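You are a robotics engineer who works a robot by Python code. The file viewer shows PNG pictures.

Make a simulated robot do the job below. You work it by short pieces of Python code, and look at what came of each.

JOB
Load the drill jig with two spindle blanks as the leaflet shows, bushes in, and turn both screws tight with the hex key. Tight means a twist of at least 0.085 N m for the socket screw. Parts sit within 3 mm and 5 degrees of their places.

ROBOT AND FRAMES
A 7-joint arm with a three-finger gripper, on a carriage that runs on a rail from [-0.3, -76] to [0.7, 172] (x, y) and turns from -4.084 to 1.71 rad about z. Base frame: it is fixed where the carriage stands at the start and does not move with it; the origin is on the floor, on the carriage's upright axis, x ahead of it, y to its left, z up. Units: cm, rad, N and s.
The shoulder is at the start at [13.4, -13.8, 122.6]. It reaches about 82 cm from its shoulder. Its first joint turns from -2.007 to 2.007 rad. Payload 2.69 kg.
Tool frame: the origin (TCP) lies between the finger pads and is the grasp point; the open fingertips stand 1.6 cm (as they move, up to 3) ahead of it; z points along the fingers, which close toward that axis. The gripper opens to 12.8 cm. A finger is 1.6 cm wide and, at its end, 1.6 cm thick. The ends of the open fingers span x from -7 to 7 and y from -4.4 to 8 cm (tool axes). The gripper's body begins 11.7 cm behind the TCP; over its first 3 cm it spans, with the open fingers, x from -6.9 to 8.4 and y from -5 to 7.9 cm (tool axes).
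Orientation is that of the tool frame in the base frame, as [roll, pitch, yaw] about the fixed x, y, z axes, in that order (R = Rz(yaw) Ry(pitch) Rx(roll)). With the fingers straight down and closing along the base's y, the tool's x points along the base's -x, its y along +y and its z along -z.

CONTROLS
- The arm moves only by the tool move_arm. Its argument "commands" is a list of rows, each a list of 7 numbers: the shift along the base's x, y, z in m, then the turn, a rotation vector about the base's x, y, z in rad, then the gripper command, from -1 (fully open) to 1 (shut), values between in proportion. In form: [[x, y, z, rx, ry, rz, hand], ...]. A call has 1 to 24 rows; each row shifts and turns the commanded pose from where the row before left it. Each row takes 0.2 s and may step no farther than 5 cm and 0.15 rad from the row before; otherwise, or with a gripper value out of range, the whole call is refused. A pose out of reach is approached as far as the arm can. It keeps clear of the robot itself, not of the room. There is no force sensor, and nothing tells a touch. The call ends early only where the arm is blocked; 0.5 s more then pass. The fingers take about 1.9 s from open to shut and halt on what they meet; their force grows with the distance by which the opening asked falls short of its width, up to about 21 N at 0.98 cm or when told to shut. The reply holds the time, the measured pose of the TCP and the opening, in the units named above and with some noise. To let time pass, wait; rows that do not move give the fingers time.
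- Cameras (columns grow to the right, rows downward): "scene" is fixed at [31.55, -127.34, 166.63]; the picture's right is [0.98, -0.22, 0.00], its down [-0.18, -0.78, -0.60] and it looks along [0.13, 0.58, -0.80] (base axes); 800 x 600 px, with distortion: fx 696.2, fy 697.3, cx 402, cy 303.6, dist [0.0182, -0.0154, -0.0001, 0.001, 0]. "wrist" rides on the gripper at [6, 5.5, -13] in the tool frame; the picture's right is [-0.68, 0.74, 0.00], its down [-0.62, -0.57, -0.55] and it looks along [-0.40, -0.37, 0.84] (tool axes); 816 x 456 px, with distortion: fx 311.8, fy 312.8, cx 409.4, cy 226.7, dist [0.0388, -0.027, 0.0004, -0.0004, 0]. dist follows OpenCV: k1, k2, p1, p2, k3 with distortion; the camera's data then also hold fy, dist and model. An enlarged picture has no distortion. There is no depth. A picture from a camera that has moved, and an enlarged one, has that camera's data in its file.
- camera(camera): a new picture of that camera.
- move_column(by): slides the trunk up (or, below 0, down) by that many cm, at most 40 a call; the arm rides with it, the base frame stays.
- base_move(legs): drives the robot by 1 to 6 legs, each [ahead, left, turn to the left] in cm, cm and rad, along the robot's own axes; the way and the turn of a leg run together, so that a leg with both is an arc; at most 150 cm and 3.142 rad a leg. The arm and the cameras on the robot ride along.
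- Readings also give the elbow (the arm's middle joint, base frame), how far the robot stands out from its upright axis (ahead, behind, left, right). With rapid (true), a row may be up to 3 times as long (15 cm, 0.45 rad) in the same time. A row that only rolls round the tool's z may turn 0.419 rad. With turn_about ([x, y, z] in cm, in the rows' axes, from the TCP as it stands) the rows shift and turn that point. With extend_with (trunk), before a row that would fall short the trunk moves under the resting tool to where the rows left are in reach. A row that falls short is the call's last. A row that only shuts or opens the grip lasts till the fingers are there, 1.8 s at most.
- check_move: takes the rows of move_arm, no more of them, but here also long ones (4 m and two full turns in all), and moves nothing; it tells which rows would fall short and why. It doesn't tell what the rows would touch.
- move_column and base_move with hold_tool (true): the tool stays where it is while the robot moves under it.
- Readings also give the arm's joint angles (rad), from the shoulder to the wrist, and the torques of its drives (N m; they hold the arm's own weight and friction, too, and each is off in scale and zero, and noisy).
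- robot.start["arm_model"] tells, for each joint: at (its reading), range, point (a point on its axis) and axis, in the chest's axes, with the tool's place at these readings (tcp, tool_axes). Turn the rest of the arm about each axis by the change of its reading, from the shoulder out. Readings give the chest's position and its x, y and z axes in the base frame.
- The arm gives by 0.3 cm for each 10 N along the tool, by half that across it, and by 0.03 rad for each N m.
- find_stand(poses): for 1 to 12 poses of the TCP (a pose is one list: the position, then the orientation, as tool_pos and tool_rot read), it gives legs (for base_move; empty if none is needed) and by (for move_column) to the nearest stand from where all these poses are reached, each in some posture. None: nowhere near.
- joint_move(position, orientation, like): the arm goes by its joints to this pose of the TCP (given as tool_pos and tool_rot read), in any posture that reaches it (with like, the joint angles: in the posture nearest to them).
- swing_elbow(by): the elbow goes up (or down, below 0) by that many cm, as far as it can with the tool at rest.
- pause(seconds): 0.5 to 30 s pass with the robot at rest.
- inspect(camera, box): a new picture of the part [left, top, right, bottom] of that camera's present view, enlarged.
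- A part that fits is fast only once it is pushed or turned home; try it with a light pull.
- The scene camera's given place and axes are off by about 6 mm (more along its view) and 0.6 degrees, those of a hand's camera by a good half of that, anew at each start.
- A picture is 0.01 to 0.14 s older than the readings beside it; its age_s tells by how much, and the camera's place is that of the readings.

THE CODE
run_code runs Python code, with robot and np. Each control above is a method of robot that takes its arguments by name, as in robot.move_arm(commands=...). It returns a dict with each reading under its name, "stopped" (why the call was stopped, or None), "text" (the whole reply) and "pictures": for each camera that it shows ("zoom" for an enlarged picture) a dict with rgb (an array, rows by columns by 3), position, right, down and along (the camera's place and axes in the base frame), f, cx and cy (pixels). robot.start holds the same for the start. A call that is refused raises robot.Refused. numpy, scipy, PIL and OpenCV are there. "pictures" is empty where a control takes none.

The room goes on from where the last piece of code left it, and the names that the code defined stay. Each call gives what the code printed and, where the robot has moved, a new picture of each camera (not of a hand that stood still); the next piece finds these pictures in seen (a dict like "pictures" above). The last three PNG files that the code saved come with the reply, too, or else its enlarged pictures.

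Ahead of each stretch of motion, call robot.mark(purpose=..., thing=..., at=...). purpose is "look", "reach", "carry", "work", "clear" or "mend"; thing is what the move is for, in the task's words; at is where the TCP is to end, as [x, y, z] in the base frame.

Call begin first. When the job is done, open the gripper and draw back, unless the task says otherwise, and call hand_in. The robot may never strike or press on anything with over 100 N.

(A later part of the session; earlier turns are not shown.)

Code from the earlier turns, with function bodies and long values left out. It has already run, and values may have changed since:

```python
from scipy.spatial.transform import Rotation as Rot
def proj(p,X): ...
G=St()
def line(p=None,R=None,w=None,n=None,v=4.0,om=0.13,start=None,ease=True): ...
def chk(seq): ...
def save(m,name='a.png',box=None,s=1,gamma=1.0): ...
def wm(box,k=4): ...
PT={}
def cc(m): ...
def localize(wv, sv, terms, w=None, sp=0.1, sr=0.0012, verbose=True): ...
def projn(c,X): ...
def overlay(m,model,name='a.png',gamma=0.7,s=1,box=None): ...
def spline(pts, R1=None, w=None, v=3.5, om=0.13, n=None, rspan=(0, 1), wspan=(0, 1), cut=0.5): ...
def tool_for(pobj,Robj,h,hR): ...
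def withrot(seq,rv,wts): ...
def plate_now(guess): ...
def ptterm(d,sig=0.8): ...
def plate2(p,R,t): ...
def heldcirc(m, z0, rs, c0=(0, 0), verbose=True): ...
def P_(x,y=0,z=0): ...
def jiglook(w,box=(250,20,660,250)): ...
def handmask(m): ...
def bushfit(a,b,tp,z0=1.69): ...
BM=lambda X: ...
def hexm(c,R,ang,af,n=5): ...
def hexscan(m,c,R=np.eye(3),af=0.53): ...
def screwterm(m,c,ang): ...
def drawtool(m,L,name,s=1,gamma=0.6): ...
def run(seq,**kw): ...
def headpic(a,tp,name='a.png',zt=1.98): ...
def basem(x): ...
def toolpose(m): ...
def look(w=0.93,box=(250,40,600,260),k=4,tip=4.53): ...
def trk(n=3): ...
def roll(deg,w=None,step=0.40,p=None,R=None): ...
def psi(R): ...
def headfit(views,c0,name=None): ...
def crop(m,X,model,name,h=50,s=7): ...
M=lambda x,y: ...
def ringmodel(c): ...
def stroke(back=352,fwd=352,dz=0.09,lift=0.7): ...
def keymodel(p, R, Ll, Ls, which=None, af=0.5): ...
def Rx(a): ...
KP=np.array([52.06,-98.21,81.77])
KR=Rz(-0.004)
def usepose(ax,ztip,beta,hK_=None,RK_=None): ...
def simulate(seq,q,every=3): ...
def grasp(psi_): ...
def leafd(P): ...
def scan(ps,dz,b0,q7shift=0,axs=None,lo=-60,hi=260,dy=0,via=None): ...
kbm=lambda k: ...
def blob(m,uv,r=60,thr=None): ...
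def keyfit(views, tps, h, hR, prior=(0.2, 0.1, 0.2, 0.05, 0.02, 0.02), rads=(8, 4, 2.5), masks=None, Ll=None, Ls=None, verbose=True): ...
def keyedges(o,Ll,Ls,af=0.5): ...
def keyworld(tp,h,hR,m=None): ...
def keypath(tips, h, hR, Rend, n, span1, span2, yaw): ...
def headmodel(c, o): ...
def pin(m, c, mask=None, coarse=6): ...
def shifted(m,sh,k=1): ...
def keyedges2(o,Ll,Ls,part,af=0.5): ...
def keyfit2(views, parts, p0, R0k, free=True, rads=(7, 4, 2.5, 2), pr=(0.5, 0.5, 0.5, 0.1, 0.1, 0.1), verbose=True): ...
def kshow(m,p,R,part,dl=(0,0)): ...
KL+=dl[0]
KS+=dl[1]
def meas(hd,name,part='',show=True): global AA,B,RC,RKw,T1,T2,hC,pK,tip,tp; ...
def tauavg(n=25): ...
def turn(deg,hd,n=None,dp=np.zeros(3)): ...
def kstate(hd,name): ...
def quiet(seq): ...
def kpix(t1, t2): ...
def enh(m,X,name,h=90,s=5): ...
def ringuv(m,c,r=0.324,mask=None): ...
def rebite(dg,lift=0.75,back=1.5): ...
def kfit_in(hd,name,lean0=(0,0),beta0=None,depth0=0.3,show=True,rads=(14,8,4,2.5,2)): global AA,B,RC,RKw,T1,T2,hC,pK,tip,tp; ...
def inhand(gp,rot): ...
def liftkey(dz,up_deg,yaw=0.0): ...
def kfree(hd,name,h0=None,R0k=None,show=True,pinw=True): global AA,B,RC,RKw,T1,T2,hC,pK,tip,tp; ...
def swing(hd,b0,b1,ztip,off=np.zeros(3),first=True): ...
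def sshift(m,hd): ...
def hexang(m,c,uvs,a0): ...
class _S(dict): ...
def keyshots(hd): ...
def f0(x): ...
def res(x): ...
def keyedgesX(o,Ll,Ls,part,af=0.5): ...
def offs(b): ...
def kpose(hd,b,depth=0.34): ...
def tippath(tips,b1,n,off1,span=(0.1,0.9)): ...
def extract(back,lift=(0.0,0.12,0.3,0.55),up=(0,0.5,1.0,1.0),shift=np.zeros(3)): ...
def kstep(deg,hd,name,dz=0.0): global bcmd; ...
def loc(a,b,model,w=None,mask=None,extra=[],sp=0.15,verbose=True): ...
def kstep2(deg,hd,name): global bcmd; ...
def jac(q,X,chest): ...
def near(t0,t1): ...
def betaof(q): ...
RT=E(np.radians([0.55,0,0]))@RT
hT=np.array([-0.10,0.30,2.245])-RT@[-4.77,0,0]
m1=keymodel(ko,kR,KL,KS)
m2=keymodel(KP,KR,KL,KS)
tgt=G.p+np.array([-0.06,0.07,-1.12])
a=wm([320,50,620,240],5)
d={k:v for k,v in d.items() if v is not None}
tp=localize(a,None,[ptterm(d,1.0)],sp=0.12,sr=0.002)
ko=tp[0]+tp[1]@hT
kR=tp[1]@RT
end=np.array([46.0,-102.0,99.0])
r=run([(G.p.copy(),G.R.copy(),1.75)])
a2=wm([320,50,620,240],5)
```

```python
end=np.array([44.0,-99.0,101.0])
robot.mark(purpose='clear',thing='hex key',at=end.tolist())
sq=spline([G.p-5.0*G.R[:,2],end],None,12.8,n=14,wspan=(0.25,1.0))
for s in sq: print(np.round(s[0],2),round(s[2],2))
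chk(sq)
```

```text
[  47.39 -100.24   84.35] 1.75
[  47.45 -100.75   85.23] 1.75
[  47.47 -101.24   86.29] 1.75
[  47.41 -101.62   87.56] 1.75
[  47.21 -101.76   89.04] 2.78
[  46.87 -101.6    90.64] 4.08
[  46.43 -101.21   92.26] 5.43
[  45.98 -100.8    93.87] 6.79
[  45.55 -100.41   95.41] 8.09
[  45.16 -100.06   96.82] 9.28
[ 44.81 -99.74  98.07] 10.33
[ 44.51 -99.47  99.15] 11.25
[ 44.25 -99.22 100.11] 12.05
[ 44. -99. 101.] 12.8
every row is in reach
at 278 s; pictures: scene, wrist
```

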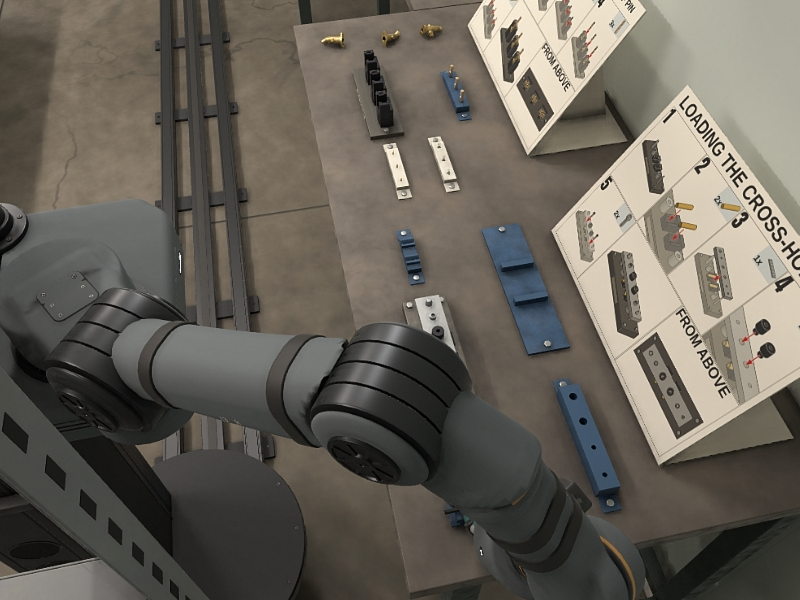

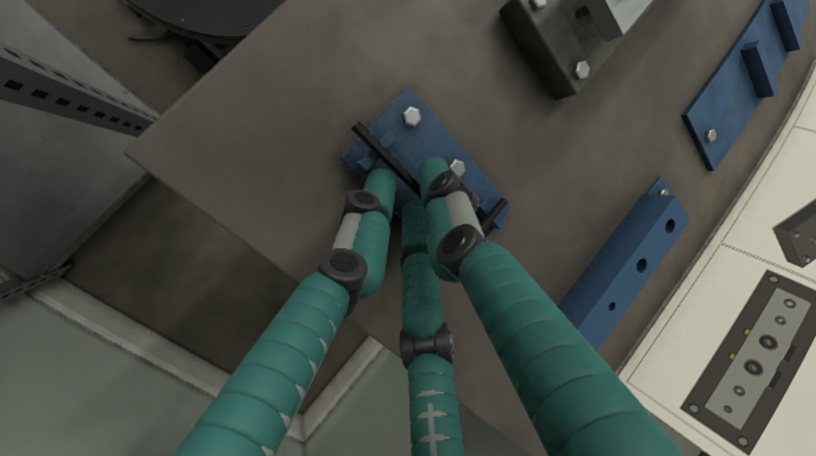

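```python
r=run(sq)
print(r['stopped'],r['grip_width'])
a=wm([330,0,690,230],4)
save(a,'a.png',gamma=0.65)
```

```text
t 280.8 pos [ 44.1  -99.   101.05] cmd [ 44. -99. 101.] drot [-0.003 -0.005 -0.004] w 12.81 stopped None
  q [ 1.047 -0.407  0.592  1.573 -0.112  1.663 -1.307] tau [ -0.39  -0.86 -13.42  -3.45   0.68   1.21   0.  ] elbow [28.95, -100.2, 135.01] chest [-0.25, -75.79, 113.18]
None 12.81
at 281 s; pictures: scene, wrist, a.png
```

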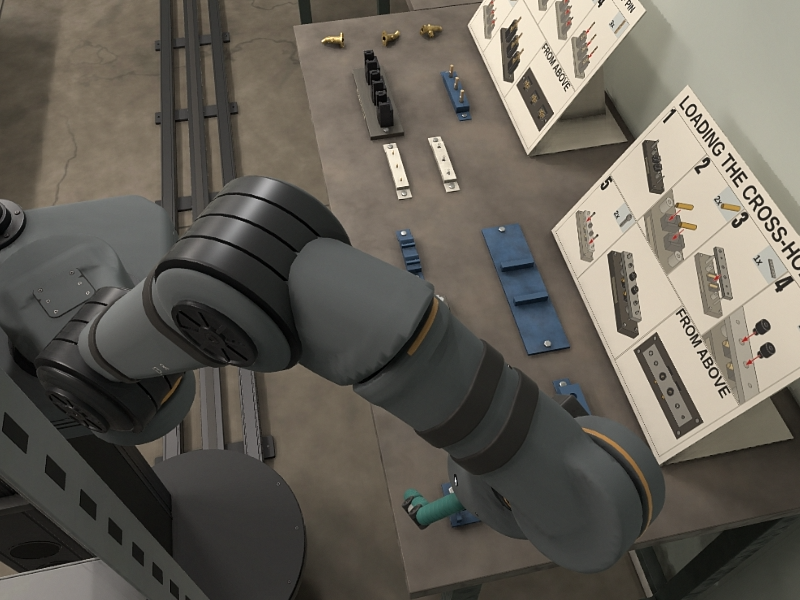

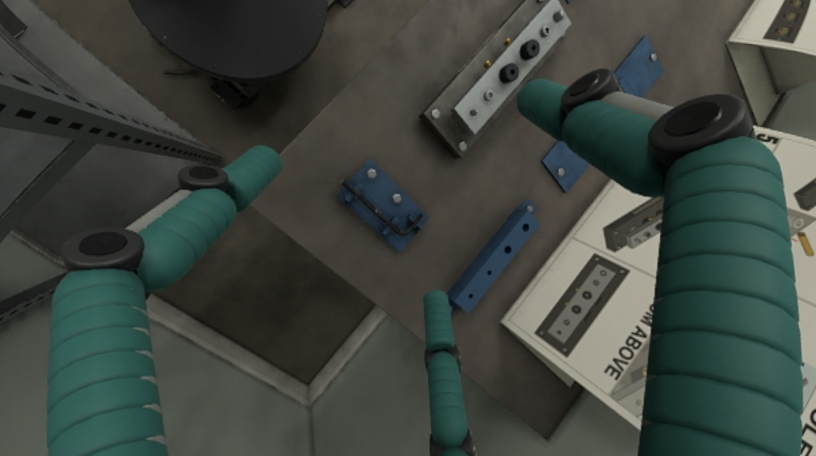

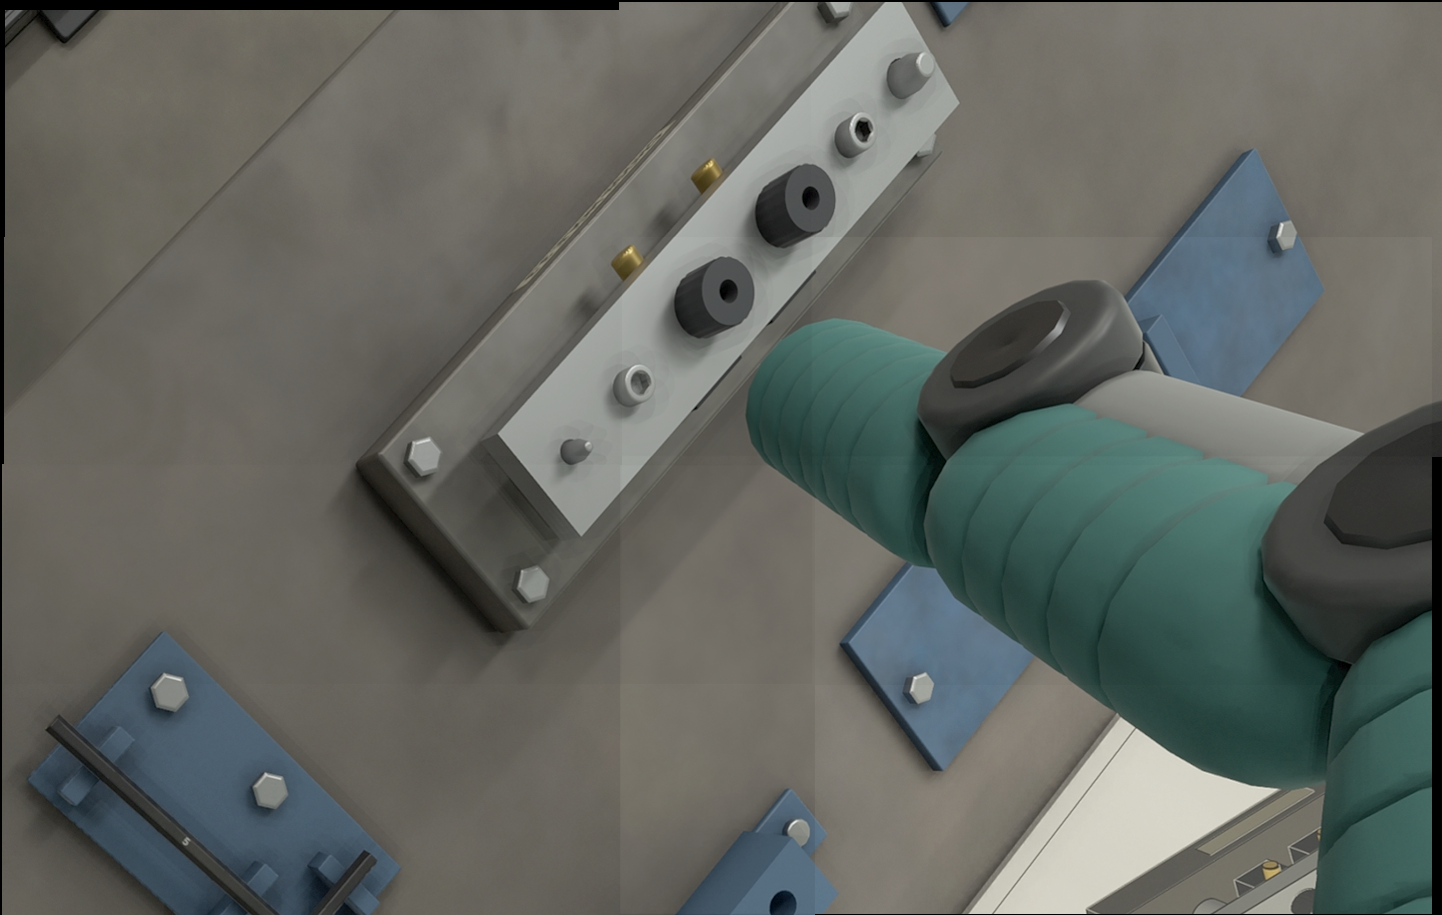

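```python
j=wm([415,0,590,160],6); save(j,'j.png',gamma=0.7)
k=wm([325,150,440,260],6); save(k,'k.png',gamma=0.6)
l=wm([520,235,650,365],6); save(l,'l.png',gamma=0.7)
```

```text
at 281 s; pictures: j.png, k.png, l.png
```

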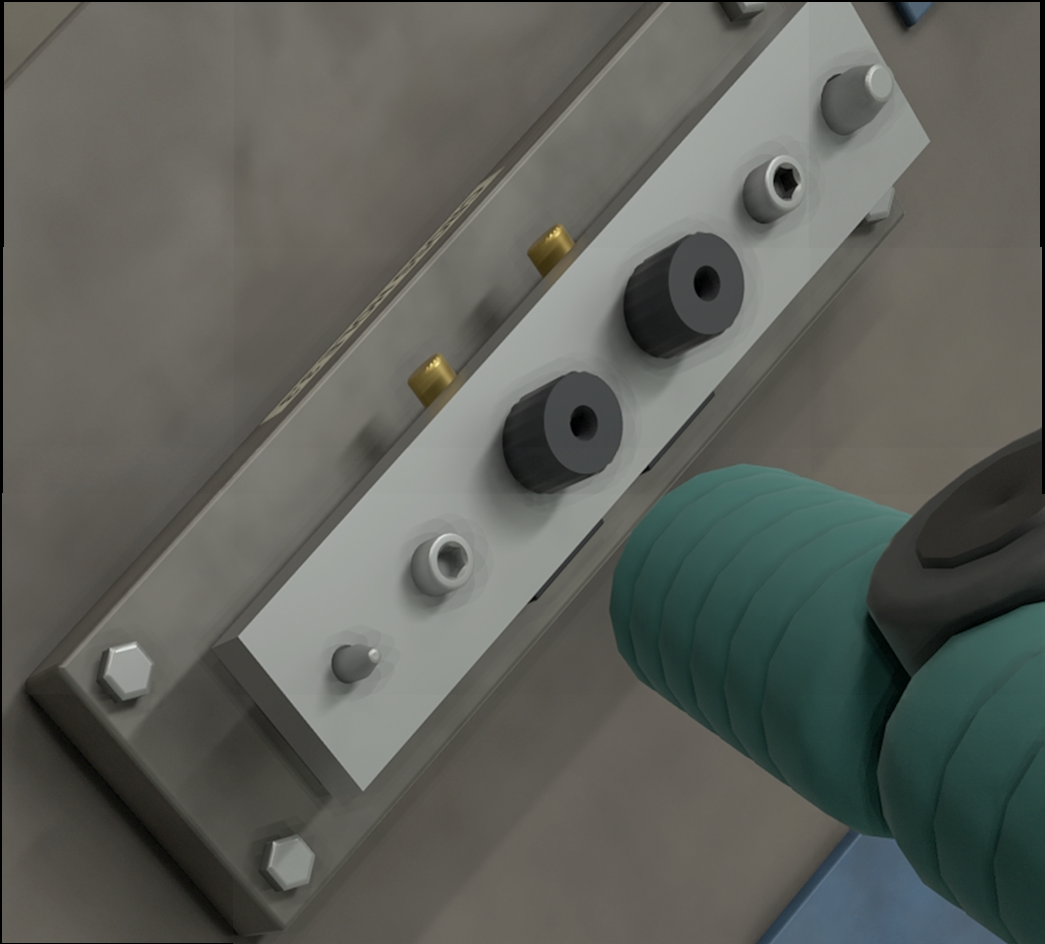

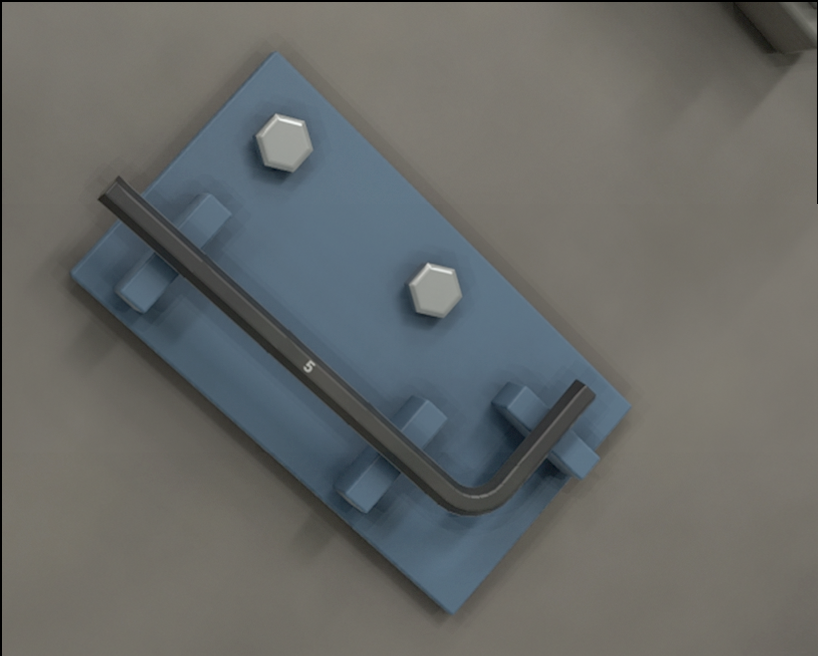

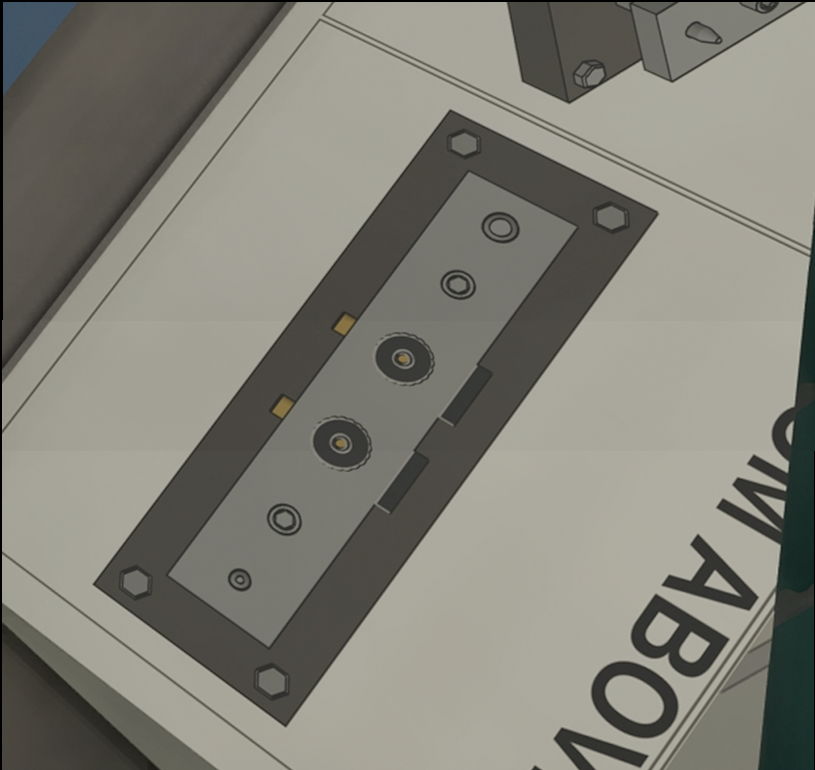

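Request:
hand_in()

```text
Handed in.
```

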